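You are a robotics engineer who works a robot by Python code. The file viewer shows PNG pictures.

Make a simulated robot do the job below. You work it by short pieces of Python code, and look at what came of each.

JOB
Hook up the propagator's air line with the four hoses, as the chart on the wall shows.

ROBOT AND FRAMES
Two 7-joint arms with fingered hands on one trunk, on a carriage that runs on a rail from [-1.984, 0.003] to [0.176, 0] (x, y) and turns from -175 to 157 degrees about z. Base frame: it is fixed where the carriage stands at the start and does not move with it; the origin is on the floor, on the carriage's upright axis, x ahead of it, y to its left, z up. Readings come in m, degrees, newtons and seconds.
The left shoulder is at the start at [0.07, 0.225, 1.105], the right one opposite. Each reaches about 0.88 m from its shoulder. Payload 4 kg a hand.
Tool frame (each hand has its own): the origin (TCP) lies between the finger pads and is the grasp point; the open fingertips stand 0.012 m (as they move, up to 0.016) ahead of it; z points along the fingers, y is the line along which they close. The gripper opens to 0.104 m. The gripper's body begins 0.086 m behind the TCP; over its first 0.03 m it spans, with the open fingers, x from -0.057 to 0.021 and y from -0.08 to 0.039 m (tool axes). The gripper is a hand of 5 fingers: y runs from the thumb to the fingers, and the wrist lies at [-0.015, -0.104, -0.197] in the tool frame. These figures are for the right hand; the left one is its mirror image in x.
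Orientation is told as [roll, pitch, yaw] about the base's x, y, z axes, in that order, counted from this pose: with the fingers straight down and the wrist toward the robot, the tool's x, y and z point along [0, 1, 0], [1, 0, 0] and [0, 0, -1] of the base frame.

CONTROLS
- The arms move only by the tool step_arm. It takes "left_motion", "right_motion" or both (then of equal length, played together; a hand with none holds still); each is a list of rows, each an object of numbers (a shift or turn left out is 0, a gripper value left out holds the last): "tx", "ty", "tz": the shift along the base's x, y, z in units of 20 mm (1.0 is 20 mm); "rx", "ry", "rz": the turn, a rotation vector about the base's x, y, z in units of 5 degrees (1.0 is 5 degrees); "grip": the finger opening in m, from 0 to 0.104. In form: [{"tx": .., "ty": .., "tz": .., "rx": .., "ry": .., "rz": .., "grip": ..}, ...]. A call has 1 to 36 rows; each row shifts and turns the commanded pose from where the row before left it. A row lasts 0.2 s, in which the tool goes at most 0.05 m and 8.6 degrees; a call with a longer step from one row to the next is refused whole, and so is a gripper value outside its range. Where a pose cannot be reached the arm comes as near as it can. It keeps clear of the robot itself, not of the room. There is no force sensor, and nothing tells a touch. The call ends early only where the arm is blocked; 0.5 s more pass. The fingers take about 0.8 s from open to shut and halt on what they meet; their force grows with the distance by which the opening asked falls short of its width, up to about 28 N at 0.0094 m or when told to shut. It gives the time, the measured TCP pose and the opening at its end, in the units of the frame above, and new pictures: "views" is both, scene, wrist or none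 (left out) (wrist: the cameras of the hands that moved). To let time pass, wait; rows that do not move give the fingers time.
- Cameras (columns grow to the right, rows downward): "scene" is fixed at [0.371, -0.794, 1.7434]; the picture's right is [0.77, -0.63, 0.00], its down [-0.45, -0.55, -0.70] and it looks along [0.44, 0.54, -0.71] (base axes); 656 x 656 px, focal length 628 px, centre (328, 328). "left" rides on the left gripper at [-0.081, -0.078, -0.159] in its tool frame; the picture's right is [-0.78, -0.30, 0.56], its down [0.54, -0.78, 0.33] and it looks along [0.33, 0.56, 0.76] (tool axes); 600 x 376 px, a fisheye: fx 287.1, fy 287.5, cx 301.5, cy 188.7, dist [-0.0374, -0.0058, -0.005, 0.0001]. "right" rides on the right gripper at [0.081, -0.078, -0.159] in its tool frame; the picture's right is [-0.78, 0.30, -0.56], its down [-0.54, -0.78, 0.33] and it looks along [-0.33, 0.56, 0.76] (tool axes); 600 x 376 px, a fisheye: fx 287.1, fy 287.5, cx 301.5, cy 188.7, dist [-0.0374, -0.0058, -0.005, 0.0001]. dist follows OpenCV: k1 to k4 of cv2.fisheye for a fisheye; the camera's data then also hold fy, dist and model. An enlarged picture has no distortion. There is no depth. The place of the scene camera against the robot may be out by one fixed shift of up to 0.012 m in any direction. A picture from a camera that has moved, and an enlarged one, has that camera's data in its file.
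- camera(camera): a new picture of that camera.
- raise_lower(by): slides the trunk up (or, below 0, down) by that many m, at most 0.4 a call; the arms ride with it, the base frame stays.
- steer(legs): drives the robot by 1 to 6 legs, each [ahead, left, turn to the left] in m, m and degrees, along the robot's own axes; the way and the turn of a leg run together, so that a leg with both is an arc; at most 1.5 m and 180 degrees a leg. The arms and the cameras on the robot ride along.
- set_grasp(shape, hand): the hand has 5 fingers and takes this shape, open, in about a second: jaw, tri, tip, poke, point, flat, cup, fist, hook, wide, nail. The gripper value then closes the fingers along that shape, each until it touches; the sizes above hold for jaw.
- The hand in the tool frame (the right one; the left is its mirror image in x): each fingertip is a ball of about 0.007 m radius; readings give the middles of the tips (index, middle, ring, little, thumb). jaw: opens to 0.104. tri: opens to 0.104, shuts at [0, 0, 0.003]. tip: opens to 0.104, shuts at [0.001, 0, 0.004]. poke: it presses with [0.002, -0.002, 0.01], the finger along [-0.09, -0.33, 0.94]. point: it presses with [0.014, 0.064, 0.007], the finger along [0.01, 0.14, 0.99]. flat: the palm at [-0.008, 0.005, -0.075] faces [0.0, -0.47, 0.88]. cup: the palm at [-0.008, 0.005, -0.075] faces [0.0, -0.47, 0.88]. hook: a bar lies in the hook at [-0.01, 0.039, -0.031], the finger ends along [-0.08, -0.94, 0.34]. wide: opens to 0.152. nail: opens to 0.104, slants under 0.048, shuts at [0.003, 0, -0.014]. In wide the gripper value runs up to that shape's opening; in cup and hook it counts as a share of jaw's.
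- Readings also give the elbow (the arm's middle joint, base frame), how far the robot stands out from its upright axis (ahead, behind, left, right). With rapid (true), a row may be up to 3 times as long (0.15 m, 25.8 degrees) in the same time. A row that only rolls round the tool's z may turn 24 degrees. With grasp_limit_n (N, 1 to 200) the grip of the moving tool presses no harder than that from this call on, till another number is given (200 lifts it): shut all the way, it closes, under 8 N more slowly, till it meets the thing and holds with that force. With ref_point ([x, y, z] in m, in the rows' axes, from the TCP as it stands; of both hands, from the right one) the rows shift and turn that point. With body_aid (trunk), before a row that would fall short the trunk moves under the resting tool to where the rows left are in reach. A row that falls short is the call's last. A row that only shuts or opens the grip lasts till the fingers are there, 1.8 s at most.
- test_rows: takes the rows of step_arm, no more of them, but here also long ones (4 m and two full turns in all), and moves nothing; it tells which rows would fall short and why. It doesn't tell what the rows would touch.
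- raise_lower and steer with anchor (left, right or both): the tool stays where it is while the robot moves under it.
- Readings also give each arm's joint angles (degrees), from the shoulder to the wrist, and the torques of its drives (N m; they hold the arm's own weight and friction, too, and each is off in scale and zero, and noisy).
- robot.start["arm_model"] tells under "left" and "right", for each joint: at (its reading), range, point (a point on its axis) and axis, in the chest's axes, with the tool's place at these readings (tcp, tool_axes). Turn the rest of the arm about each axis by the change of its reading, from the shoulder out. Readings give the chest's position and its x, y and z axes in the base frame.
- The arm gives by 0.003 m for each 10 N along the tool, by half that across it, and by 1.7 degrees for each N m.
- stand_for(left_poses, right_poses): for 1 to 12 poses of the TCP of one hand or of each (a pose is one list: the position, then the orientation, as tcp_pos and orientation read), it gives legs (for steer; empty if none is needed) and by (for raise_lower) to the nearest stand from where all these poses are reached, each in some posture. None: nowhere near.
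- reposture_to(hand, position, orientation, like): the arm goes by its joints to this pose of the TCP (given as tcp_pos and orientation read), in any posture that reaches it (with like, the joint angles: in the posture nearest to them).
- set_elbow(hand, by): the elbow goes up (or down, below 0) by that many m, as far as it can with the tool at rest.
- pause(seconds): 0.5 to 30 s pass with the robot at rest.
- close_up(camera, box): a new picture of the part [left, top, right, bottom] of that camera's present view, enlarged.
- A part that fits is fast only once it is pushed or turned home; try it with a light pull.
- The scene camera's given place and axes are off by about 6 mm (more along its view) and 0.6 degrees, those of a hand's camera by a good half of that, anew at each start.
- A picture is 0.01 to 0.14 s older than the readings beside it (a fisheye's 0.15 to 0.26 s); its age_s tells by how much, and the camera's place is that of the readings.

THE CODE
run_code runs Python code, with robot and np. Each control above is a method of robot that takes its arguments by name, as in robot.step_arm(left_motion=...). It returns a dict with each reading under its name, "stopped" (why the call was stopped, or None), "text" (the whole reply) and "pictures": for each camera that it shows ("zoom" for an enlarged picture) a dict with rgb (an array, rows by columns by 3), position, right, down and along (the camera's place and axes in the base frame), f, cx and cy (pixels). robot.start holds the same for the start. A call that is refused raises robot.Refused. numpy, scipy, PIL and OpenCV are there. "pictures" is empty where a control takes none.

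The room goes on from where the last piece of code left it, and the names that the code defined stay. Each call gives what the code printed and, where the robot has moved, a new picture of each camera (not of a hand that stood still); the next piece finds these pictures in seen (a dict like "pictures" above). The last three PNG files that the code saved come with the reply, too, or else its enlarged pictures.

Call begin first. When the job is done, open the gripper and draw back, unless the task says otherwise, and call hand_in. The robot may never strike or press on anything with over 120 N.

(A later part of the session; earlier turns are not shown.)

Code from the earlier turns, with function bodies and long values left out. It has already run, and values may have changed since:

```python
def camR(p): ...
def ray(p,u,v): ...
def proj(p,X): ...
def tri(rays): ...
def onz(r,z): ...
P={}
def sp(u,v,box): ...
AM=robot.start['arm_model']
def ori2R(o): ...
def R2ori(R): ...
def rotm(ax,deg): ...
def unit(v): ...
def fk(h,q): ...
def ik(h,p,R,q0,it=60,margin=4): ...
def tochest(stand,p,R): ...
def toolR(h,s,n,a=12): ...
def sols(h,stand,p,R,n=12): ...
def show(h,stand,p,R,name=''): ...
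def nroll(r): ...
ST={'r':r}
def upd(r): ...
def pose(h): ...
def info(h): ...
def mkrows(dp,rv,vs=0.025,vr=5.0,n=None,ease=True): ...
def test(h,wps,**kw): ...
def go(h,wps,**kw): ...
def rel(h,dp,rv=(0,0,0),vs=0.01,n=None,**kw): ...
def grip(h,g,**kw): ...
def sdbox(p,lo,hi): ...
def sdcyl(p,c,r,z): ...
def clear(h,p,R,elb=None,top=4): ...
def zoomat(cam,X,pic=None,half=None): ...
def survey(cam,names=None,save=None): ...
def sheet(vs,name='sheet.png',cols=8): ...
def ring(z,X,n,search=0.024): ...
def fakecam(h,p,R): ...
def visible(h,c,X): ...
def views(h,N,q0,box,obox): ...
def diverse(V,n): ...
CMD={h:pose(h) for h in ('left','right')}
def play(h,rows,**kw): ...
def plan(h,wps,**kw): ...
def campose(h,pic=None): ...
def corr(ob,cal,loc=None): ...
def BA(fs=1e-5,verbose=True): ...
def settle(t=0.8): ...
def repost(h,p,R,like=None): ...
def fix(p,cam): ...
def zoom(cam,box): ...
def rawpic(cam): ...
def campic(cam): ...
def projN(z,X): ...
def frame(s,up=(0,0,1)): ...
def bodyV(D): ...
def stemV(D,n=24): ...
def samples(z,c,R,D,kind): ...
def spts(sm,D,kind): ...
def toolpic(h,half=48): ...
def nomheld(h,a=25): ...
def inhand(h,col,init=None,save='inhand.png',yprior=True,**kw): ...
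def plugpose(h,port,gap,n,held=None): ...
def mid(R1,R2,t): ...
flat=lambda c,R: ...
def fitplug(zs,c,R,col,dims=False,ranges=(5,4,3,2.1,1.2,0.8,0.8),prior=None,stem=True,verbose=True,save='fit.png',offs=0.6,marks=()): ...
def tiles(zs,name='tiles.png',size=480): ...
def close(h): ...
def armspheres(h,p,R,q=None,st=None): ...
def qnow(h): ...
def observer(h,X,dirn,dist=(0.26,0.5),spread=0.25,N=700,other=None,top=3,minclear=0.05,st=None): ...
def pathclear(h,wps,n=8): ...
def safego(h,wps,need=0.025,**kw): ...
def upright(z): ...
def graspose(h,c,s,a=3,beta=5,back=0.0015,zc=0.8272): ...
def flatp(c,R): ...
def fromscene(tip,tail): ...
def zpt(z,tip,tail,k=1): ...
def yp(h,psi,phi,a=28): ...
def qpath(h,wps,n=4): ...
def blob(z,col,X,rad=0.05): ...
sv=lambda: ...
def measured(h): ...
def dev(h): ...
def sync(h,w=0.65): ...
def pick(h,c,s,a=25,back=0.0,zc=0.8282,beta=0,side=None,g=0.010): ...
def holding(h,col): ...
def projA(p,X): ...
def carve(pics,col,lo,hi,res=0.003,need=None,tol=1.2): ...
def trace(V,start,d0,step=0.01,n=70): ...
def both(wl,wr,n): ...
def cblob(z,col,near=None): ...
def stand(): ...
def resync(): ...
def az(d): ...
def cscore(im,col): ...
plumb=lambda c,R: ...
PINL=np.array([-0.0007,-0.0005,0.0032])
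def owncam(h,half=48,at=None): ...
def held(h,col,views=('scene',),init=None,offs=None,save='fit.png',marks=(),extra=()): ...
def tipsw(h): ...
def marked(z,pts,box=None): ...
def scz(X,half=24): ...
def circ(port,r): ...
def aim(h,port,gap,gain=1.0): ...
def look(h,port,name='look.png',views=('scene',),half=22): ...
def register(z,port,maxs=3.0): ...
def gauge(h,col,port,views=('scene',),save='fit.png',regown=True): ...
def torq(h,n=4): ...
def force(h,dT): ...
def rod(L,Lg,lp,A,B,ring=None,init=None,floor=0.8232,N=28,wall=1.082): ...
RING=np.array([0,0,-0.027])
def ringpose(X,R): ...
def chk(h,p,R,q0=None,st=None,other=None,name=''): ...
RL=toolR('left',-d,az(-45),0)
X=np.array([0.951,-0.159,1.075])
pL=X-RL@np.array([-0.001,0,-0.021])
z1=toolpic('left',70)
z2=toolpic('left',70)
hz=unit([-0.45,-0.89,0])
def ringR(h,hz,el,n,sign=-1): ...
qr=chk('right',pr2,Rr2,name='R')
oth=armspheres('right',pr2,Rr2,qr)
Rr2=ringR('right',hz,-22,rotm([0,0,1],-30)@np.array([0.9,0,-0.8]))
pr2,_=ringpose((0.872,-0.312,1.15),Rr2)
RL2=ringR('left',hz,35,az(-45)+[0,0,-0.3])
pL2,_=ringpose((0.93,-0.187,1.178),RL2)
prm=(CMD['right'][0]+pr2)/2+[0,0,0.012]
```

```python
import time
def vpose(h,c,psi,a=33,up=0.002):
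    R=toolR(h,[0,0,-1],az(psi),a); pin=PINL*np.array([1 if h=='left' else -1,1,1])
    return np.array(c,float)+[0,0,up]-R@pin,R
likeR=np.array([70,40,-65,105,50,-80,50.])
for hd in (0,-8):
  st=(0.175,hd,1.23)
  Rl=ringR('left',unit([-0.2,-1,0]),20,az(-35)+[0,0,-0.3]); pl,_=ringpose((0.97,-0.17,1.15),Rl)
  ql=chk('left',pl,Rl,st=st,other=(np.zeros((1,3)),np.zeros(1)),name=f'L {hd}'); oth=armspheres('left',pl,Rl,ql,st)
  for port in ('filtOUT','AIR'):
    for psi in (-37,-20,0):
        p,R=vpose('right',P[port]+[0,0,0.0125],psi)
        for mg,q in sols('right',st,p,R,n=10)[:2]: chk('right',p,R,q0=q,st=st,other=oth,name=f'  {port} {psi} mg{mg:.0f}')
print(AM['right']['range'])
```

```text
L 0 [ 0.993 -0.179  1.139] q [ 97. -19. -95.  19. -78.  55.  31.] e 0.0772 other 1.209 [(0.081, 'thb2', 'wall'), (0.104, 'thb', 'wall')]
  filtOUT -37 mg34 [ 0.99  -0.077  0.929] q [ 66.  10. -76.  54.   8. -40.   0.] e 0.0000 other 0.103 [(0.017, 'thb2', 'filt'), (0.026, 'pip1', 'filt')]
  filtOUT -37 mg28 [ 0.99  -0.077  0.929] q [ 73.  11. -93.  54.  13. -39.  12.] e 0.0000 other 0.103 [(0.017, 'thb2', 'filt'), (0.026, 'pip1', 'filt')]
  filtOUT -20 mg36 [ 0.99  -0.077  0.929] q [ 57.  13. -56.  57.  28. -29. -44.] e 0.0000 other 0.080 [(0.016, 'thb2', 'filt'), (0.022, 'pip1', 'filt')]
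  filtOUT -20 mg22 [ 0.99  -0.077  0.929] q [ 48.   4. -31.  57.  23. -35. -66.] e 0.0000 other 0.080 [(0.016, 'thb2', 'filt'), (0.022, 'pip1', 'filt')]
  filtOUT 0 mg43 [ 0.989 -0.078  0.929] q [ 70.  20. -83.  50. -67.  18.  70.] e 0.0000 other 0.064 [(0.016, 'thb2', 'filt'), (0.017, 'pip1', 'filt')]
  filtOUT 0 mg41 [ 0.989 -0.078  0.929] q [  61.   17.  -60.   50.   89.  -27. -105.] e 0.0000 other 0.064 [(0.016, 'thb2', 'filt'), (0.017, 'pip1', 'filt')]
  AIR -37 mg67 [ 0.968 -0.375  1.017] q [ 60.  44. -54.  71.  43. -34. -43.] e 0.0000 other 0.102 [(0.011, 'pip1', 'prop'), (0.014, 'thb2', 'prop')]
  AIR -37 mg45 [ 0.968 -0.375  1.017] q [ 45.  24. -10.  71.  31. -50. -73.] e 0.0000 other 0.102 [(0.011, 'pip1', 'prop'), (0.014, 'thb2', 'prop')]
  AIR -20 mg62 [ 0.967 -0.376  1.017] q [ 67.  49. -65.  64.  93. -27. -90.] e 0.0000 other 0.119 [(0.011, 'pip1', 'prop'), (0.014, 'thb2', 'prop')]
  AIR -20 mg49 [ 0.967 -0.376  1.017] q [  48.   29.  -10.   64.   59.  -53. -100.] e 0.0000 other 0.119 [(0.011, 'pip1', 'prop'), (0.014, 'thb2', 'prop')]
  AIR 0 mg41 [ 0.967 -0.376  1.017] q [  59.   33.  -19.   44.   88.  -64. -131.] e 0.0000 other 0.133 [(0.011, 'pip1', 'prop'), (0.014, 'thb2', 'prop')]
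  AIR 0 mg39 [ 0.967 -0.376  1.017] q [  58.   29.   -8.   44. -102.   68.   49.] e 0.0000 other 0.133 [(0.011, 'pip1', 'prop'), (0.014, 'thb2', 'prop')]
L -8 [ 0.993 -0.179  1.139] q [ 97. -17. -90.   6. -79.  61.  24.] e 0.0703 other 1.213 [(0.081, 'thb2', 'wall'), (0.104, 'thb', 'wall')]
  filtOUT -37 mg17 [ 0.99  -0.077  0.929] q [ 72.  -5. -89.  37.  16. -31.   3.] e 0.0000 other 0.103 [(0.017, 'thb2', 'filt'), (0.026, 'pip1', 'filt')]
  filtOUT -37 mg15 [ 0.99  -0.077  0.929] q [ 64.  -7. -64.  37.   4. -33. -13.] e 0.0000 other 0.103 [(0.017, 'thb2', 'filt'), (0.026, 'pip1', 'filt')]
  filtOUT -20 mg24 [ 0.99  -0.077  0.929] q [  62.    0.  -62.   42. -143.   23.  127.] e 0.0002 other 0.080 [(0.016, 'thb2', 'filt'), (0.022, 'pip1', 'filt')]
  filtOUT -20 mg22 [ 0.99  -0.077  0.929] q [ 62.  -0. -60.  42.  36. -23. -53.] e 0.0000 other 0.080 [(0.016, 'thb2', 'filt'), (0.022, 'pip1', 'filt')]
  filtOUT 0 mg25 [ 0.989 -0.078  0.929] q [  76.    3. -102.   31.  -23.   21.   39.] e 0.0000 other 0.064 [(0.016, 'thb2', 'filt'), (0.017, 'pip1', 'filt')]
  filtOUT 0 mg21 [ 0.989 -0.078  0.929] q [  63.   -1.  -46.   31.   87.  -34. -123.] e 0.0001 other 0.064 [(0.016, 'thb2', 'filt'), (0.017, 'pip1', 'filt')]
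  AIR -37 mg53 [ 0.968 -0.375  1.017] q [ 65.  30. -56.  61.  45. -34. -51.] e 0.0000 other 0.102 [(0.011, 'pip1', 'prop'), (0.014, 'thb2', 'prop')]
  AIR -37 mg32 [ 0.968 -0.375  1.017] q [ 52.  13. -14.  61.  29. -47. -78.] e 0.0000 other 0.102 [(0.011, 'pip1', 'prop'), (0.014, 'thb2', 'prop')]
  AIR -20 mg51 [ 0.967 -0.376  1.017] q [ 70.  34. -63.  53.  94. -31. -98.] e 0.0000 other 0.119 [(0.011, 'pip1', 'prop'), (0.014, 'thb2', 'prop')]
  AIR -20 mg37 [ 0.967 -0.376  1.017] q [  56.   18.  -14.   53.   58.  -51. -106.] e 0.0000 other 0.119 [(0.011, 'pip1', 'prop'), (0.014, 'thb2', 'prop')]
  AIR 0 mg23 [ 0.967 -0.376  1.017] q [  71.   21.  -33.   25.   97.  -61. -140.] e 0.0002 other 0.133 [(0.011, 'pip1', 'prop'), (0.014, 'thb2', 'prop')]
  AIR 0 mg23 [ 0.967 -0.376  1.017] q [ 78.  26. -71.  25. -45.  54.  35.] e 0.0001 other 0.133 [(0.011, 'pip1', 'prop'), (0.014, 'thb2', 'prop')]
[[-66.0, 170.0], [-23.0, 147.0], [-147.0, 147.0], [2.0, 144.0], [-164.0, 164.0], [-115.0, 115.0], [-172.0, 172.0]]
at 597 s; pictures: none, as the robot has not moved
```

```python
def ringD(h,psi,el=0,k=0.8):
    """palm-down ring: fingers forward and down, the hose along the tool's x; el lifts the index side"""
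    sg=1 if h=='right' else -1; e=np.radians(el)
    return rotm([0,0,1],psi)@toolR(h,[0,sg*np.cos(e),np.sin(e)],[k,0,-1],0)
likeL=np.array([87,0,-82,45,11,-55,75.])
print(AM['left']['range'])
for hd in (-4,-9):
  st=(0.175,hd,1.23)
  for psi in (0,-12,-25):
    Rl=ringD('left',psi); pl,_=ringpose((0.965,-0.165,1.15),Rl)
    S_=sols('left',st,pl,Rl,n=14)
    for mg,q in S_[:2]:
        for port in ('filtOUT','AIR'):
            p,R=vpose('right',P[port]+[0,0,0.0125+(0.03 if port=='AIR' else 0.02)],-37); qr,e=ik('right',*tochest(st,p,R),np.array([66,10,-76,54,8,-40,0.]))
            chk('left',pl,Rl,q0=q,st=st,other=armspheres('right',p,R,qr,st),name=f'{hd} {psi} mg{mg:.0f} {port}')
```

```text
[[-66.0, 170.0], [-23.0, 147.0], [-147.0, 147.0], [2.0, 144.0], [-164.0, 164.0], [-115.0, 115.0], [-172.0, 172.0]]
-4 0 mg10 filtOUT [ 0.982 -0.165  1.129] q [ 85. -13. -80.  39.   7. -58.  77.] e 0.0001 other 0.019 [(0.081, 'pip1', 'wall'), (0.097, 'pip4', 'wall')]
-4 0 mg10 AIR [ 0.982 -0.165  1.129] q [ 85. -13. -80.  39.   7. -58.  77.] e 0.0001 other 0.036 [(0.081, 'pip1', 'wall'), (0.097, 'pip4', 'wall')]
-4 0 mg9 filtOUT [ 0.982 -0.165  1.129] q [  99.  -15. -116.   39. -142.   52.  -87.] e 0.0001 other 0.035 [(0.081, 'pip1', 'wall'), (0.097, 'pip4', 'wall')]
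-4 0 mg9 AIR [ 0.982 -0.165  1.129] q [  99.  -15. -116.   39. -142.   52.  -87.] e 0.0001 other 0.036 [(0.081, 'pip1', 'wall'), (0.097, 'pip4', 'wall')]
-4 -12 mg16 filtOUT [ 0.981 -0.169  1.129] q [ 81.  -6. -72.  48.   7. -48.  66.] e 0.0000 other 0.026 [(0.083, 'pip1', 'wall'), (0.089, 'pip4', 'wall')]
-4 -12 mg16 AIR [ 0.981 -0.169  1.129] q [ 81.  -6. -72.  48.   7. -48.  66.] e 0.0000 other 0.066 [(0.083, 'pip1', 'wall'), (0.089, 'pip4', 'wall')]
-4 -12 mg5 filtOUT [ 0.981 -0.169  1.129] q [ 74. -10. -55.  48.  -4. -49.  55.] e 0.0000 other 0.016 [(0.083, 'pip1', 'wall'), (0.089, 'pip4', 'wall')]
-4 -12 mg5 AIR [ 0.981 -0.169  1.129] q [ 74. -10. -55.  48.  -4. -49.  55.] e 0.0000 other 0.066 [(0.083, 'pip1', 'wall'), (0.089, 'pip4', 'wall')]
-4 -25 mg22 filtOUT [ 0.98  -0.172  1.129] q [ 87.   0. -87.  50.  25. -33.  65.] e 0.0000 other 0.039 [(0.08, 'pip4', 'wall'), (0.086, 'pip1', 'wall')]
-4 -25 mg22 AIR [ 0.98  -0.172  1.129] q [ 87.   0. -87.  50.  25. -33.  65.] e 0.0000 other 0.104 [(0.08, 'pip4', 'wall'), (0.086, 'pip1', 'wall')]
-4 -25 mg19 filtOUT [ 0.98  -0.172  1.129] q [ 77.  -3. -64.  50.  17. -37.  47.] e 0.0000 other 0.039 [(0.08, 'pip4', 'wall'), (0.086, 'pip1', 'wall')]
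-4 -25 mg19 AIR [ 0.98  -0.172  1.129] q [ 77.  -3. -64.  50.  17. -37.  47.] e 0.0000 other 0.104 [(0.08, 'pip4', 'wall'), (0.086, 'pip1', 'wall')]
-9 0 mg18 filtOUT [ 0.982 -0.165  1.129] q [ 80.  -4. -71.  50.  -0. -64.  73.] e 0.0000 other 0.009 [(0.081, 'pip1', 'wall'), (0.097, 'pip4', 'wall')]
-9 0 mg18 AIR [ 0.982 -0.165  1.129] q [ 80.  -4. -71.  50.  -0. -64.  73.] e 0.0000 other 0.036 [(0.081, 'pip1', 'wall'), (0.097, 'pip4', 'wall')]
-9 0 mg16 filtOUT [ 0.982 -0.165  1.129] q [ 101.   -6. -118.   50. -144.   57.  -82.] e 0.0001 other 0.035 [(0.081, 'pip1', 'wall'), (0.097, 'pip4', 'wall')]
-9 0 mg16 AIR [ 0.982 -0.165  1.129] q [ 101.   -6. -118.   50. -144.   57.  -82.] e 0.0001 other 0.036 [(0.081, 'pip1', 'wall'), (0.097, 'pip4', 'wall')]
-9 -12 mg24 filtOUT [ 0.981 -0.169  1.129] q [ 89.   4. -90.  57.  17. -51.  79.] e 0.0000 other 0.031 [(0.083, 'pip1', 'wall'), (0.089, 'pip4', 'wall')]
-9 -12 mg24 AIR [ 0.981 -0.169  1.129] q [ 89.   4. -90.  57.  17. -51.  79.] e 0.0000 other 0.066 [(0.083, 'pip1', 'wall'), (0.089, 'pip4', 'wall')]
-9 -12 mg20 filtOUT [ 0.981 -0.169  1.129] q [ 73.  -1. -58.  57.  -1. -54.  57.] e 0.0000 other 0.011 [(0.083, 'pip1', 'wall'), (0.089, 'pip4', 'wall')]
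-9 -12 mg20 AIR [ 0.981 -0.169  1.129] q [ 73.  -1. -58.  57.  -1. -54.  57.] e 0.0000 other 0.066 [(0.083, 'pip1', 'wall'), (0.089, 'pip4', 'wall')]
-9 -25 mg27 filtOUT [ 0.98  -0.172  1.129] q [ 73.   5. -59.  59.  14. -42.  46.] e 0.0000 other 0.033 [(0.08, 'pip4', 'wall'), (0.086, 'pip1', 'wall')]
-9 -25 mg27 AIR [ 0.98  -0.172  1.129] q [ 73.   5. -59.  59.  14. -42.  46.] e 0.0000 other 0.104 [(0.08, 'pip4', 'wall'), (0.086, 'pip1', 'wall')]
at 597 s; pictures: none, as the robot has not moved
```

```python
for hd in (-5,):
  st=(0.175,hd,1.23)
  for el in (10,30):
   for psi,up in ((-20,0),(-20,0.2),(-30,0.1)):
    hz2=rotm([0,0,1],psi)@np.array([0,-1.,0])
    Rl=ringR('left',hz2,el,az(psi)+[0,0,up]); pl,_=ringpose((0.965,-0.165,1.16),Rl)
    S_=sols('left',st,pl,Rl,n=14)
    for mg,q in S_[:2]:
        port='filtOUT'
        p,R=vpose('right',P[port]+[0,0,0.0325],-37); qr,e=ik('right',*tochest(st,p,R),np.array([66,10,-76,54,8,-40,0.]))
        chk('left',pl,Rl,q0=q,st=st,other=armspheres('right',p,R,qr,st),name=f'{el} {psi} {up} mg{mg:.0f}')
```

```text
10 -20 0 mg18 [ 0.99  -0.174  1.16 ] q [  95.   -5.  -93.   42. -113.   44.   49.] e 0.0000 other 0.066 [(0.1, 'thb2', 'wall'), (0.111, 'pip1', 'wall')]
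10 -20 0 mg16 [ 0.99  -0.174  1.16 ] q [  90.   -6.  -82.   42.   57.  -48. -134.] e 0.0001 other 0.066 [(0.1, 'thb2', 'wall'), (0.111, 'pip1', 'wall')]
10 -20 0.2 mg21 [ 0.99  -0.173  1.165] q [  89.   -2.  -87.   50.   40.  -42. -115.] e 0.0000 other 0.046 [(0.104, 'pip1', 'wall'), (0.106, 'thb2', 'wall')]
10 -20 0.2 mg8 [ 0.99  -0.173  1.165] q [  92.   -2.  -95.   50. -136.   39.   70.] e 0.0001 other 0.046 [(0.104, 'pip1', 'wall'), (0.106, 'thb2', 'wall')]
10 -30 0.1 mg23 [ 0.988 -0.178  1.163] q [  93.    0.  -93.   48.   68.  -35. -138.] e 0.0001 other 0.055 [(0.102, 'thb2', 'wall'), (0.106, 'pip1', 'wall')]
10 -30 0.1 mg21 [ 0.988 -0.178  1.163] q [  90.   -0.  -85.   48. -117.   38.   40.] e 0.0000 other 0.055 [(0.102, 'thb2', 'wall'), (0.106, 'pip1', 'wall')]
30 -20 0 mg22 [ 0.99  -0.174  1.16 ] q [  93.   -1.  -90.   45. -103.   35.   54.] e 0.0000 other 0.066 [(0.096, 'thb2', 'wall'), (0.115, 'pip1', 'wall')]
30 -20 0 mg22 [ 0.99  -0.174  1.16 ] q [  90.   -1.  -83.   45.   71.  -37. -128.] e 0.0001 other 0.066 [(0.096, 'thb2', 'wall'), (0.115, 'pip1', 'wall')]
30 -20 0.2 mg23 [ 0.991 -0.172  1.164] q [  86.    1.  -81.   52.   46.  -34. -108.] e 0.0000 other 0.038 [(0.102, 'thb2', 'wall'), (0.109, 'pip1', 'wall')]
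30 -20 0.2 mg21 [ 0.991 -0.172  1.164] q [  92.    1.  -95.   52.   52.  -30. -100.] e 0.0000 other 0.038 [(0.102, 'thb2', 'wall'), (0.109, 'pip1', 'wall')]
30 -30 0.1 mg23 [ 0.989 -0.177  1.162] q [  86.    2.  -77.   47. -104.   34.   37.] e 0.0000 other 0.059 [(0.096, 'thb2', 'wall'), (0.113, 'pip1', 'wall')]
30 -30 0.1 mg23 [ 0.989 -0.177  1.162] q [  86.    2.  -75.   47.   75.  -35. -143.] e 0.0001 other 0.059 [(0.096, 'thb2', 'wall'), (0.113, 'pip1', 'wall')]
at 597 s; pictures: none, as the robot has not moved
```

```python
RL3=ringR('left',hz,15,az(-30)+[0,0,0.05]); pL3,_=ringpose((0.925,-0.175,1.175),RL3)
Rr3=ringR('right',hz,-5,rotm([0,0,1],-27)@np.array([0.8,0,-1])); pr3,_=ringpose((0.865,-0.295,1.195),Rr3)
qpath('left',[(pL3,RL3)]); qr=chk('right',pr3,Rr3); chk('left',pL3,RL3,other=armspheres('right',pr3,Rr3,qr))
ok=both([(pL3,RL3)],[(pr3,Rr3)],[14]); settle(0.8)
play('left',[{'grip':0.008},{},{'grip':0.016},{},{}]); settle(1.0)
info('left'); print(ST['r']['left_fingertips'])
tiles([scz((0.9,-0.23,1.15),80),toolpic('left',70),toolpic('right',70)],size=560)
```

```text
q [ 109.   24. -113.   79. -116.   37.   77.] e 0.0001
 [ 0.881 -0.301  1.174] q [ 85.  19. -77.  82.  13. -72.  79.] e 0.0000 other 0.047 [(0.18, 'pip1', 'wall'), (0.183, 'thb2', 'prop')]
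 [ 0.949 -0.187  1.176] q [ 114.   22. -122.   79. -113.   32.   81.] e 0.0003 other -0.019 [(0.139, 'thb2', 'wall'), (0.14, 'pip1', 'flow')]
left [0.9474, -0.1868, 1.1744] [97.3, 74.8, -109.5] open 0.0155 q [125.5, 11.2, -144.8, 78.7, -106.8, 16.4, 94.8] elb [0.6011, 0.1455, 1.408] chest [0.1749, -0.0, 1.2305] -19.6
[[-0.0095, 0.015, 0.0033], [0.009, 0.0152, 0.0042], [0.025, -0.006, -0.0554], [0.0364, -0.0083, -0.062], [0.0, -0.0154, 0.0032]]
at 609 s; pictures: scene, right, left, tiles.png
```

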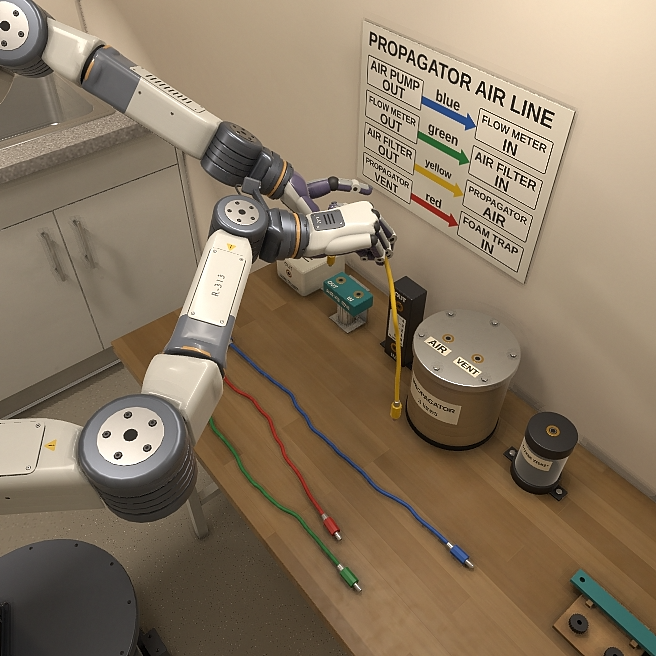

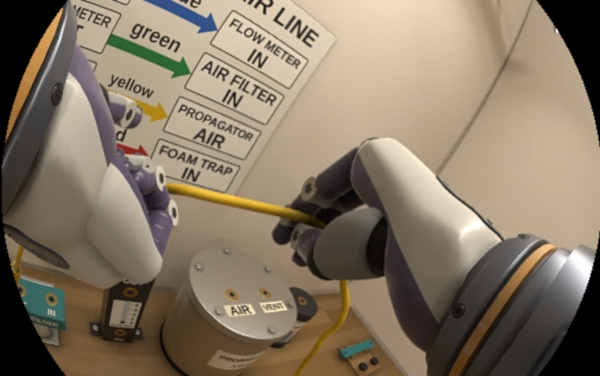

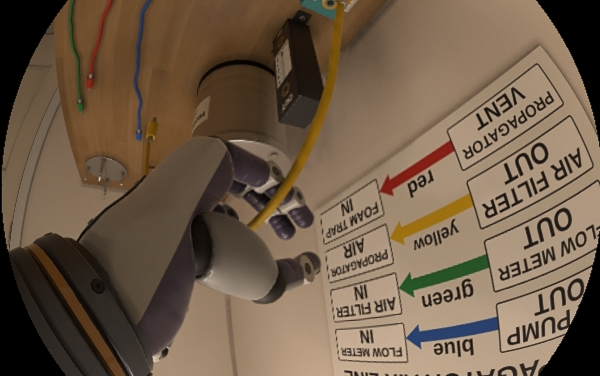

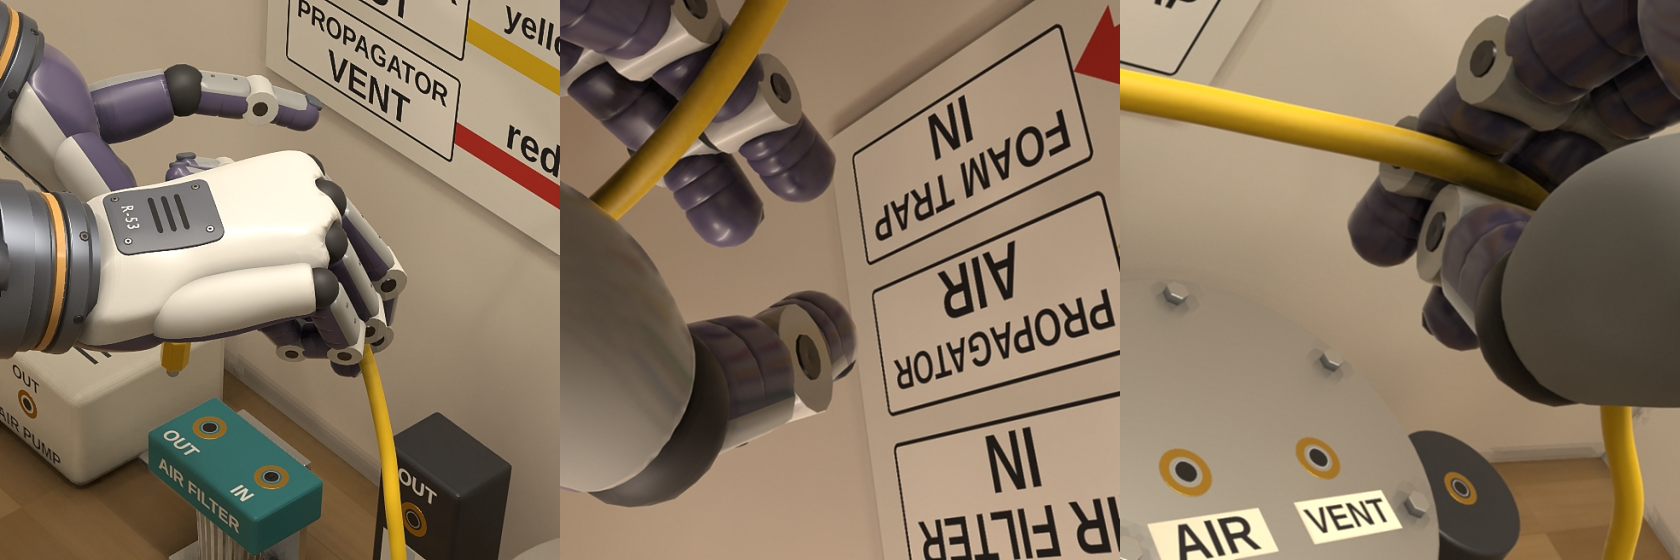

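```python
Xr=np.array([0.865,-0.295,1.195])
Xl=Xr-hz*0.07+[0,0,-0.005]
for psl in (-30,-45):
  RL4=ringR('left',rotm([0,0,1],(psl+30)*0.7)@hz,10,az(psl)+[0,0,0.05]); pL4,_=ringpose(Xl,RL4); ql=chk('left',pL4,RL4,name='L'); oth=armspheres('left',pL4,RL4,ql)
  for psi in (-27,-10):
    for k in (0.0,0.3,3,10):
        chk('right',*ringpose(Xr,ringD('right',psi,0,k)),other=oth,name=f'   {psi} {k}')
```

```text
L [ 0.921 -0.245  1.191] q [ 106.   16. -105.   75. -121.   48.   76.] e 0.0000 other -0.053 [(0.159, 'pip1', 'flow'), (0.169, 'thb2', 'wall')]
   -27 0.0 [ 0.865 -0.295  1.168] q [ 99.   7. -80.  50.  62. -80.  50.] e 0.0000 other -0.005 [(0.167, 'pip1', 'wall'), (0.176, 'kn1', 'wall')]
   -27 0.3 [ 0.872 -0.299  1.169] q [ 95.  14. -80.  68.  43. -76.  63.] e 0.0000 other -0.031 [(0.17, 'pip1', 'wall'), (0.19, 'kn1', 'wall')]
   -27 3 [ 0.888 -0.307  1.186] q [ 73.  18. -79.  82. -36. -69.  94.] e 0.0000 other -0.011 [(0.166, 'thb2', 'prop'), (0.185, 'thb', 'prop')]
   -27 10 [ 0.889 -0.307  1.192] q [ 69.  16. -79.  75. -54. -69. 104.] e 0.0000 other -0.003 [(0.161, 'thb2', 'prop'), (0.171, 'thb', 'prop')]
   -10 0.0 [ 0.865 -0.295  1.168] q [ 98.  11. -78.  51.  69. -74.  32.] e 0.0000 other -0.005 [(0.166, 'pip1', 'wall'), (0.177, 'kn1', 'wall')]
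   -10 0.3 [ 0.873 -0.296  1.169] q [ 94.  19. -78.  71.  52. -64.  47.] e 0.0000 other -0.043 [(0.17, 'pip1', 'wall'), (0.193, 'kn1', 'wall')]
   -10 3 [ 0.89  -0.299  1.186] q [ 70.  25. -75.  85. -39. -48. 100.] e 0.0000 other 0.003 [(0.165, 'thb2', 'prop'), (0.182, 'thb', 'prop')]
   -10 10 [ 0.891 -0.3    1.192] q [ 67.  22. -75.  79. -63. -51. 117.] e 0.0000 other 0.007 [(0.161, 'thb2', 'prop'), (0.168, 'thb', 'prop')]
L [ 0.918 -0.249  1.191] q [ 105.   20. -104.   75. -111.   40.   60.] e 0.0000 other -0.046 [(0.159, 'pip1', 'flow'), (0.168, 'thb2', 'wall')]
   -27 0.0 [ 0.865 -0.295  1.168] q [ 99.   7. -80.  50.  62. -80.  50.] e 0.0000 other 0.002 [(0.167, 'pip1', 'wall'), (0.176, 'kn1', 'wall')]
   -27 0.3 [ 0.872 -0.299  1.169] q [ 95.  14. -80.  68.  43. -76.  63.] e 0.0000 other -0.035 [(0.17, 'pip1', 'wall'), (0.19, 'kn1', 'wall')]
   -27 3 [ 0.888 -0.307  1.186] q [ 73.  18. -79.  82. -36. -69.  94.] e 0.0000 other -0.002 [(0.166, 'thb2', 'prop'), (0.185, 'thb', 'prop')]
   -27 10 [ 0.889 -0.307  1.192] q [ 69.  16. -79.  75. -54. -69. 104.] e 0.0000 other 0.003 [(0.161, 'thb2', 'prop'), (0.171, 'thb', 'prop')]
   -10 0.0 [ 0.865 -0.295  1.168] q [ 98.  11. -78.  51.  69. -74.  32.] e 0.0000 other 0.002 [(0.166, 'pip1', 'wall'), (0.177, 'kn1', 'wall')]
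   -10 0.3 [ 0.873 -0.296  1.169] q [ 94.  19. -78.  71.  52. -64.  47.] e 0.0000 other -0.022 [(0.17, 'pip1', 'wall'), (0.193, 'kn1', 'wall')]
   -10 3 [ 0.89  -0.299  1.186] q [ 70.  25. -75.  85. -39. -48. 100.] e 0.0000 other 0.008 [(0.165, 'thb2', 'prop'), (0.182, 'thb', 'prop')]
   -10 10 [ 0.891 -0.3    1.192] q [ 67.  22. -75.  79. -63. -51. 117.] e 0.0000 other 0.007 [(0.161, 'thb2', 'prop'), (0.168, 'thb', 'prop')]
at 609 s; pictures: none, as the robot has not moved
```

```python
def sep(pl,Rl,pr,Rr):
    st=stand(); ql,e1=ik('left',*tochest(st,pl,Rl),qnow('left'),it=60,margin=2); qr,e2=ik('right',*tochest(st,pr,Rr),qnow('right'),it=60,margin=2)
    a,ar=armspheres('left',pl,Rl,ql,st); b,br=armspheres('right',pr,Rr,qr,st)
    return round(float((np.linalg.norm(a[:,None]-b[None],axis=-1)-ar[:,None]-br[None]).min()),3),round(max(e1,e2),4),np.round(ql),np.round(qr)
Rr4=ringD('right',-15,0,3); pr4,_=ringpose((0.858,-0.305,1.19),Rr4)
RL4=ringR('left',hz,15,az(-35)+[0,0,0.0]); pL4,_=ringpose((0.92,-0.185,1.185),RL4)
pL5,_=ringpose((0.903,-0.218,1.195),RL4)
for t in (0.25,0.5,0.75,1):
    print(sep(CMD['left'][0]+(pL4-CMD['left'][0])*t,mid(CMD['left'][1],RL4,t),CMD['right'][0]+(pr4-CMD['right'][0])*t,mid(CMD['right'][1],Rr4,t)))
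print(sep(pL5,RL4,pr4,Rr4))
```

```text
(-0.002, np.float64(0.0001), array([ 107.,   24., -108.,   78., -115.,   40.,   73.]), array([ 83.,  21., -79.,  86.,   2., -68.,  84.]))
(0.024, np.float64(0.0001), array([ 107.,   24., -109.,   77., -112.,   40.,   71.]), array([ 79.,  23., -80.,  88., -10., -64.,  88.]))
(0.048, np.float64(0.0001), array([ 108.,   23., -109.,   76., -110.,   40.,   70.]), array([ 76.,  24., -79.,  88., -23., -60.,  93.]))
(0.058, np.float64(0.0001), array([ 109.,   22., -110.,   75., -107.,   41.,   68.]), array([ 72.,  25., -79.,  86., -37., -56., 101.]))
(0.026, np.float64(0.0001), array([ 110.,   18., -110.,   74., -107.,   42.,   71.]), array([ 72.,  25., -79.,  86., -37., -56., 101.]))
at 609 s; pictures: none, as the robot has not moved
```

```python
ok=both([(pL4,RL4),(pL5,RL4)],[(pr4,Rr4),(pr4,Rr4)],[12,6]); settle(1.2)
tiles([scz((0.9,-0.23,1.08),120),toolpic('left',70),toolpic('right',70)],size=560)
```

```text
at 619 s; pictures: scene, right, left, tiles.png
```

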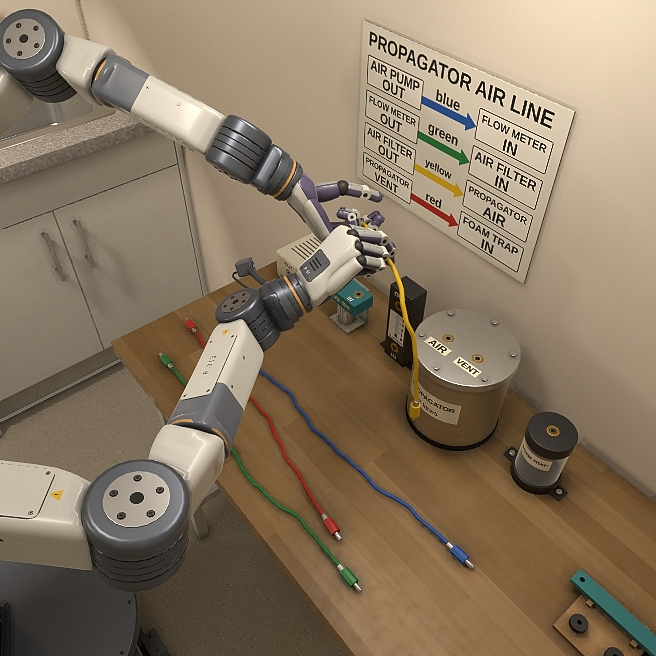

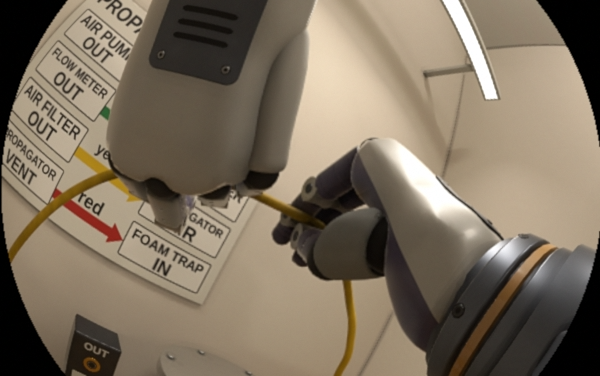

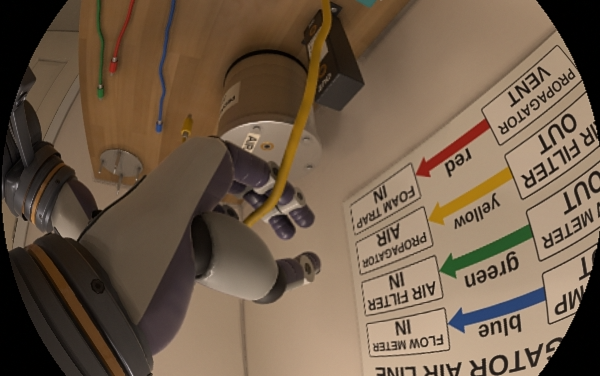

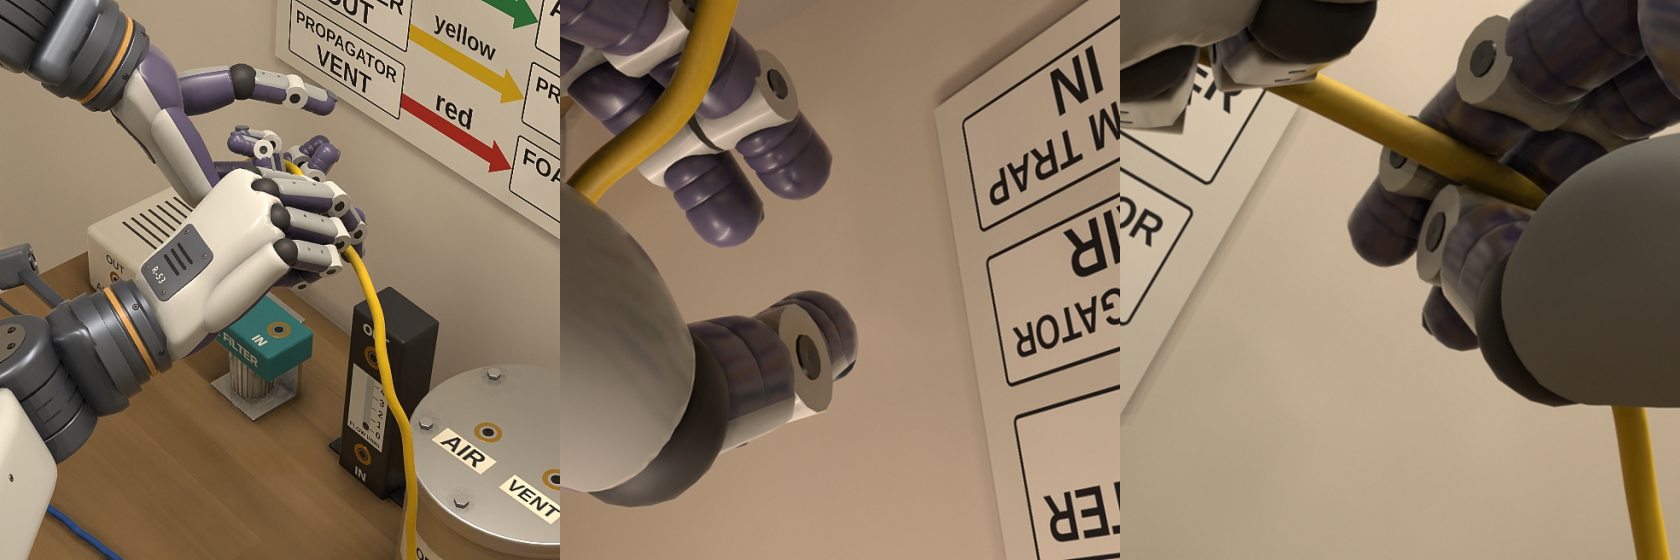

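```python
def plugat(col,X,cams=('scene','left'),half=30):
    rs=[]
    for c in cams:
        z=zoomat(c,X,half=half); rs.append(ray(z,*cblob(z,col)))
    return tri(rs)
s=campic('scene'); l=campic('left'); print(tri([ray(s,415,410),ray(l,188,125)]))
play('left',[{'grip':0.006},{},{'grip':0.0},{},{}]); play('right',[{'grip':0.005},{},{}]); settle(0.5)
Xl=CMD['left'][0]+CMD['left'][1]@RING
w1=ringpose(Xl+hz*0.10+[0,0,-0.035],ringD('right',-20,25,3)); w2=ringpose(Xl+hz*0.122+[0,0,-0.082],ringD('right',-22,50,3))
for w in (w1,w2): print(sep(*CMD['left'],*w))
safego('right',[w1,w2],vs=0.006,vr=3); settle(1.0)
tiles([scz((0.9,-0.23,1.08),120),toolpic('left',70),toolpic('right',70)],size=560)
```

```text
(array([ 0.8515, -0.424 ,  0.9534]), [0.0017641643030390285, 0.001764164303039128])
(0.035, np.float64(0.0), array([ 106.,   19., -104.,   74., -110.,   46.,   69.]), array([ 62.,  17., -69.,  81., -45., -66., 118.]))
(0.044, np.float64(0.0001), array([ 106.,   19., -104.,   74., -110.,   46.,   69.]), array([ 52.,  10., -58.,  74., -57., -71., 140.]))
path ((0.098, 'tcp', 'prop'), 0.027, 0.0) reach
at 633 s; pictures: scene, right, left, tiles.png
```

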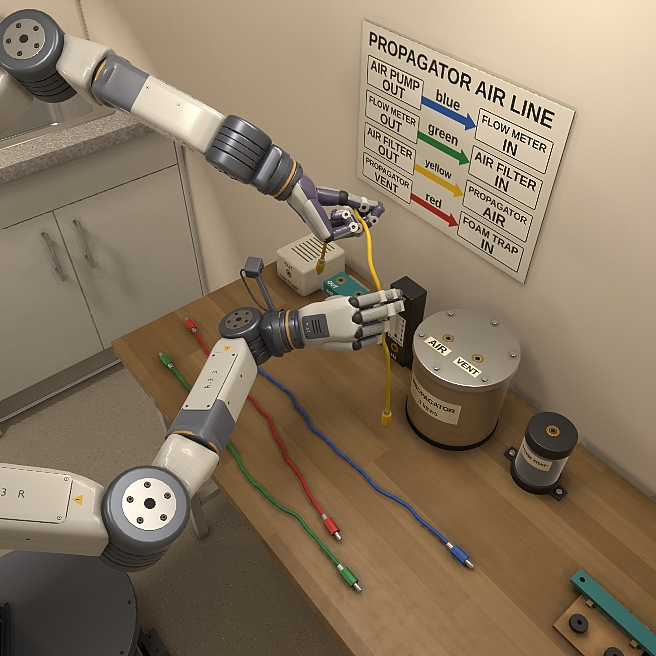

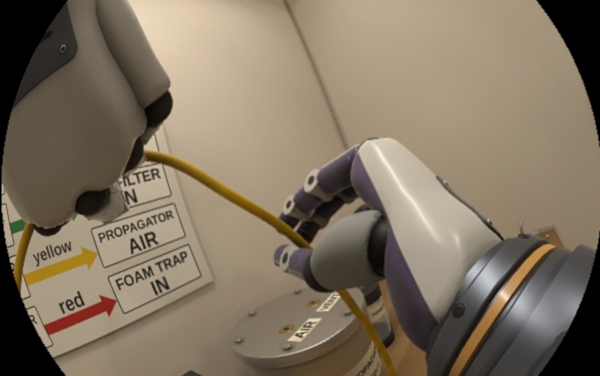

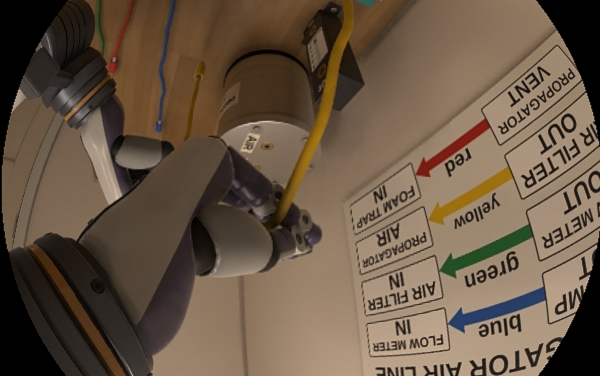

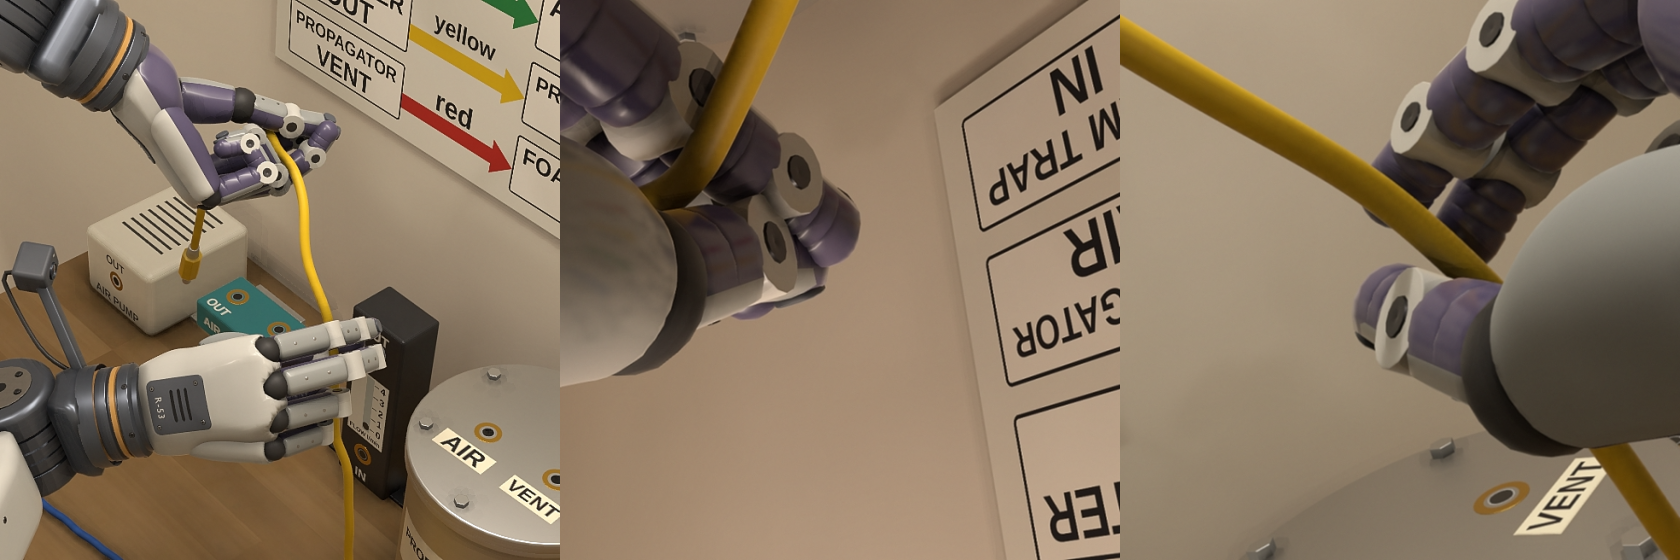

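```python
play('right',[{'grip':0.0},{},{},{}]); settle(0.5)
w1=ringpose(Xl+hz*0.138+[0,0,-0.04],ringD('right',-20,25,3)); w2=ringpose(Xl+hz*0.148+[0,0,0.005],ringD('right',-18,0,3))
safego('right',[w1,w2],vs=0.008,vr=3); settle(0.5)
play('left',[{'grip':0.008},{},{'grip':0.016},{},{}]); settle(0.5)
w3=ringpose(Xl+hz*0.098+[0,0,0.0],ringD('right',-15,0,3)); print(sep(*CMD['left'],*w3))
safego('right',[w3],vs=0.006,vr=3); settle(0.6)
play('left',[{'grip':0.006},{},{'grip':0.0},{},{}]); settle(0.5)
play('right',[{'grip':0.005},{},{}])
w1=ringpose(Xl+hz*0.10+[0,0,-0.035],ringD('right',-20,25,3)); w2=ringpose(Xl+hz*0.112+[0,0,-0.07],ringD('right',-22,45,3))
safego('right',[w1,w2],vs=0.008,vr=3); settle(1.0)
tiles([scz((0.9,-0.23,1.05),120),toolpic('left',70),toolpic('right',70)],size=560)
```

```text
path ((0.103, 'tcp', 'prop'), 0.044, 0.0001) reach
(0.027, np.float64(0.0), array([ 106.,   19., -104.,   74., -110.,   46.,   69.]), array([ 73.,  25., -79.,  86., -37., -55., 100.]))
path ((0.165, 'thb2', 'prop'), 0.027, 0.0) reach
path ((0.109, 'tcp', 'prop'), 0.027, 0.0) reach
at 658 s; pictures: scene, right, tiles.png
```

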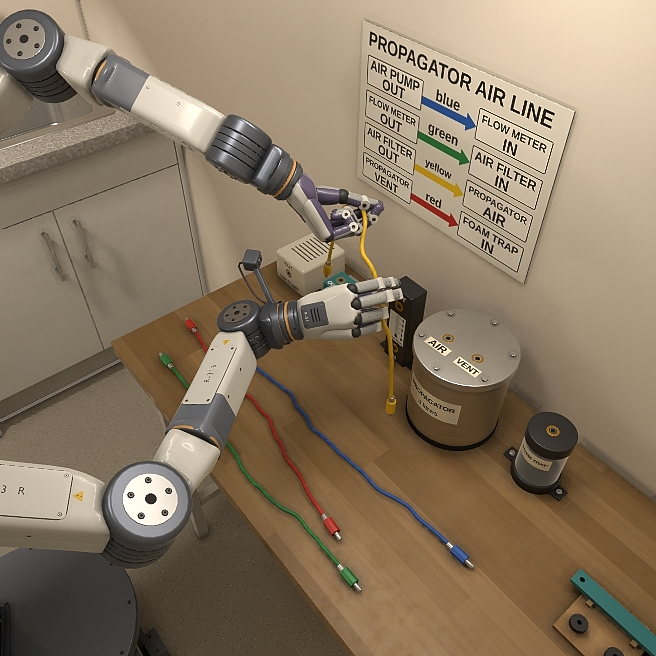

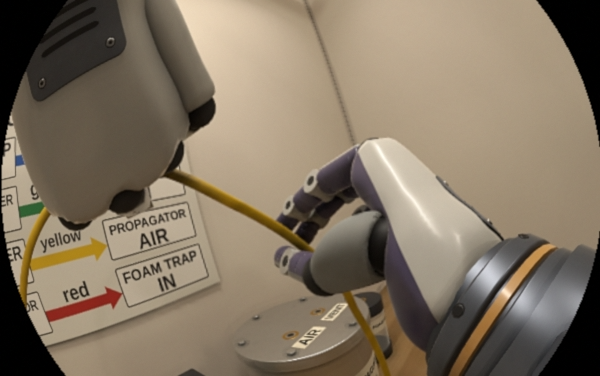

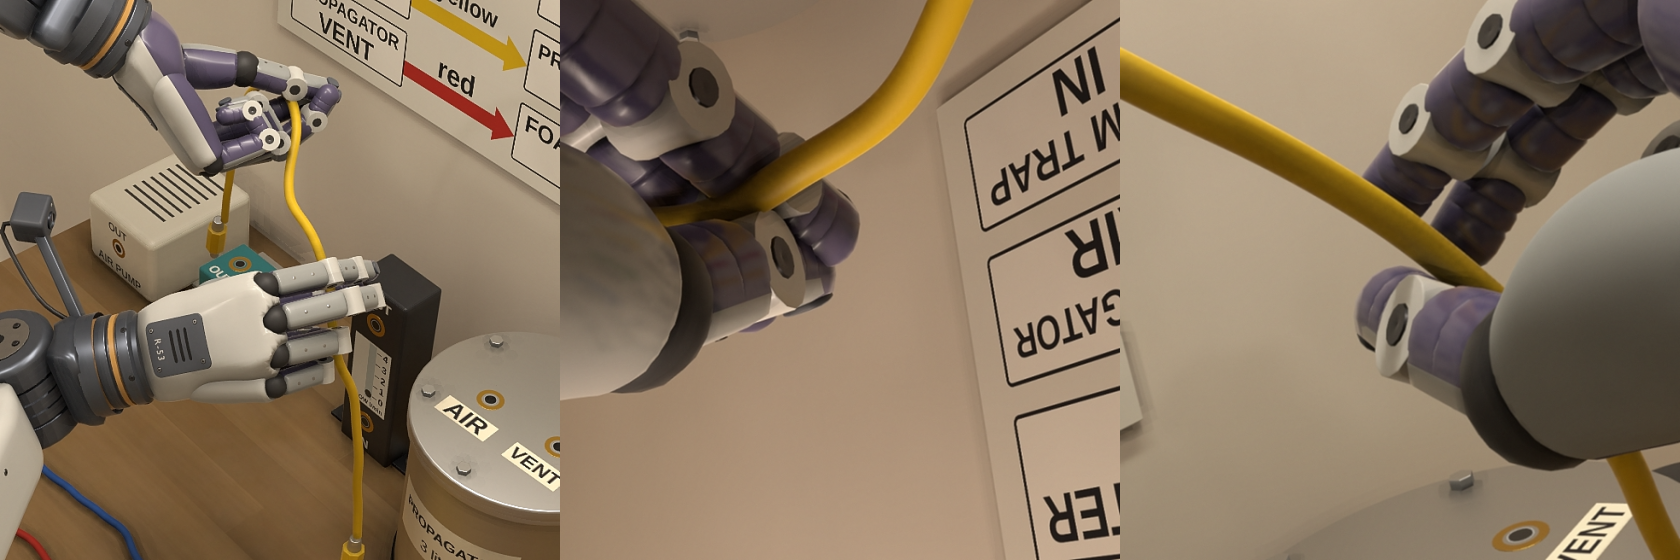

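```python
play('right',[{'grip':0.02},{},{'grip':0.04},{},{}]); settle(0.5)
p,R=CMD['right']; safego('right',[(p-R[:,2]*0.07,R),(np.array([0.74,-0.36,1.08]),ringD('right',0,0,1.5))],vs=0.015,vr=4); settle(1.5); sync('right')
pics=[campic('scene'),campic('right'),campic('left')]
```

```text
path ((0.114, 'tcp', 'prop'), 0.045, 0.0001) reach
right sync [ 0.5  0.4 -0.5] [0.1  0.12 0.14]
at 670 s; pictures: scene, right
```

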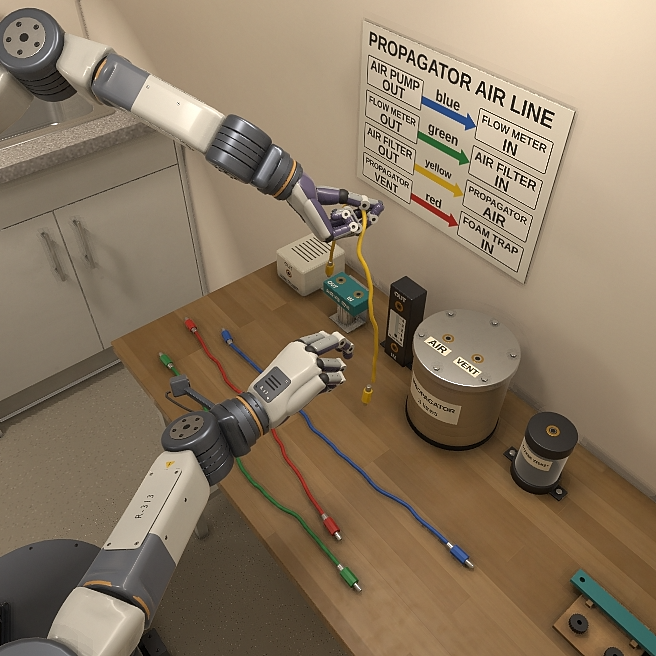

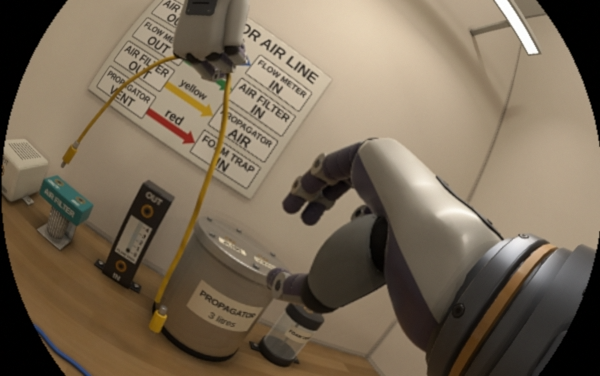

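```python
c1,e1=tri([ray(pics[0],329.5,268),ray(pics[1],68,156)]); c2,e2=tri([ray(pics[0],367.5,396),ray(pics[1],158,322)]); print(c1,e1,c2,e2)
print('ring',CMD['left'][0]+CMD['left'][1]@np.array([0,0,-0.021]))
V=carve(pics[:2],'y',(0.78,-0.4,0.88),(1.0,-0.03,1.22),res=0.002,need=2,tol=0.9)
for c in (c1,c2):
    T,sl=trace(V,c,[0,0,1]); print(np.round(T[::3],3),sl[-1],T[-1])
```

```text
[ 0.9516 -0.0922  0.9729] [0.0008784554667425557, 0.0008784554667421977] [ 0.8479 -0.3227  0.8933] [8.256238310184014e-05, 8.256238310194578e-05]
ring [ 0.9083 -0.2208  1.1948]
[[ 0.952 -0.092  0.973]
 [ 0.93  -0.112  0.991]] 0.0341167279654712 [ 0.9304 -0.112   0.9908]
[[ 0.848 -0.323  0.893]] 0.0 [ 0.8479 -0.3227  0.8933]
at 670 s; pictures: none, as the robot has not moved
```

```python
r=upd(robot.steer(legs=[[0,0,14.5]],anchor='both')); print(r['text'][:300]); resync()
up=np.array([0,0,1.])
for X,el,hzz in (((0.96,-0.19,1.16),15,unit([-0.3,-0.95,0])),((0.97,-0.17,1.16),30,unit([-0.1,-1,0])),((0.97,-0.19,1.17),20,unit([-0.1,-1,0]))):
    dd=hzz*np.cos(np.radians(el))+up*np.sin(np.radians(el)); X=np.array(X)
    A0=P['filtOUT']+up*0.035; B0=P['AIR']+up*0.035
    X1,M1=rod(0.24,0.12,0.08,(A0,up),(X,-dd),init=[A0,A0+up*0.15,X]); X2,M2=rod(0.31,0.12,0.08,(X,dd),(B0,up),init=[X,(X+B0)/2+up*0.1,B0+up*0.08,B0])
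    print(X,el,'filter',M1,'AIR',M2,'crown',X2[:,2].max())
```

```text
clock: 675.1
left_tcp_pos: [0.9267, -0.2315, 1.1926]
left_orientation: [81.8, 74.7, -125.3]
left_opening: 0.0
left_shape: tri
left_fingertips: [[-0.0089, 0.0008, 0.0039], [0.0089, -0.003, 0.0022], [0.0246, -0.0043, -0.0648], [0.0374, -0.0052, -0.0707], [-0.0013, -0.0019, 0.0034]]
left_joint angles: 
left [0.9268, -0.2313, 1.1927] [81.8, 74.8, -125.2] open 0.0 q [108.6, -6.6, -111.9, 51.7, -87.2, 36.1, 53.5] elb [0.5779, 0.1286, 1.3333] chest [0.1744, 0.0006, 1.2305] -5.3
right [0.7394, -0.3603, 1.0794] [0.4, -56.4, -0.2] open 0.0399 q [69.3, 78.1, -92.3, 122.7, -38.2, -45.6, 117.3] elb [0.2764, -0.5635, 1.1957] chest [0.1744, 0.0006, 1.2305] -5.3
stand [ 0.174 -5.215  1.23 ] [0.1708, -0.0032, -5.3]
[ 0.96 -0.19  1.16] 15 filter [array([11. , -2.9,  0. ]), array([-22. ,   7.1,   0.5])] AIR [array([-2.3,  0.7,  0.1]), array([ 4. , -3.3,  0. ])] crown 1.182808252052889
[ 0.97 -0.17  1.16] 30 filter [array([ 3.5, -1.8,  0. ]), array([-10.4,   0.4,  -1.2])] AIR [array([ 4.4, -0.1,  0.6]), array([-1.7, -0.8,  0. ])] crown 1.1848236835008712
[ 0.97 -0.19  1.17] 20 filter [array([13.4, -3.1,  0. ]), array([-25.6,   1.9,  -1.7])] AIR [array([-0.3,  0.1,  0.2]), array([ 3.3, -0.9,  0. ])] crown 1.1922624412772413
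at 677 s; pictures: scene
```

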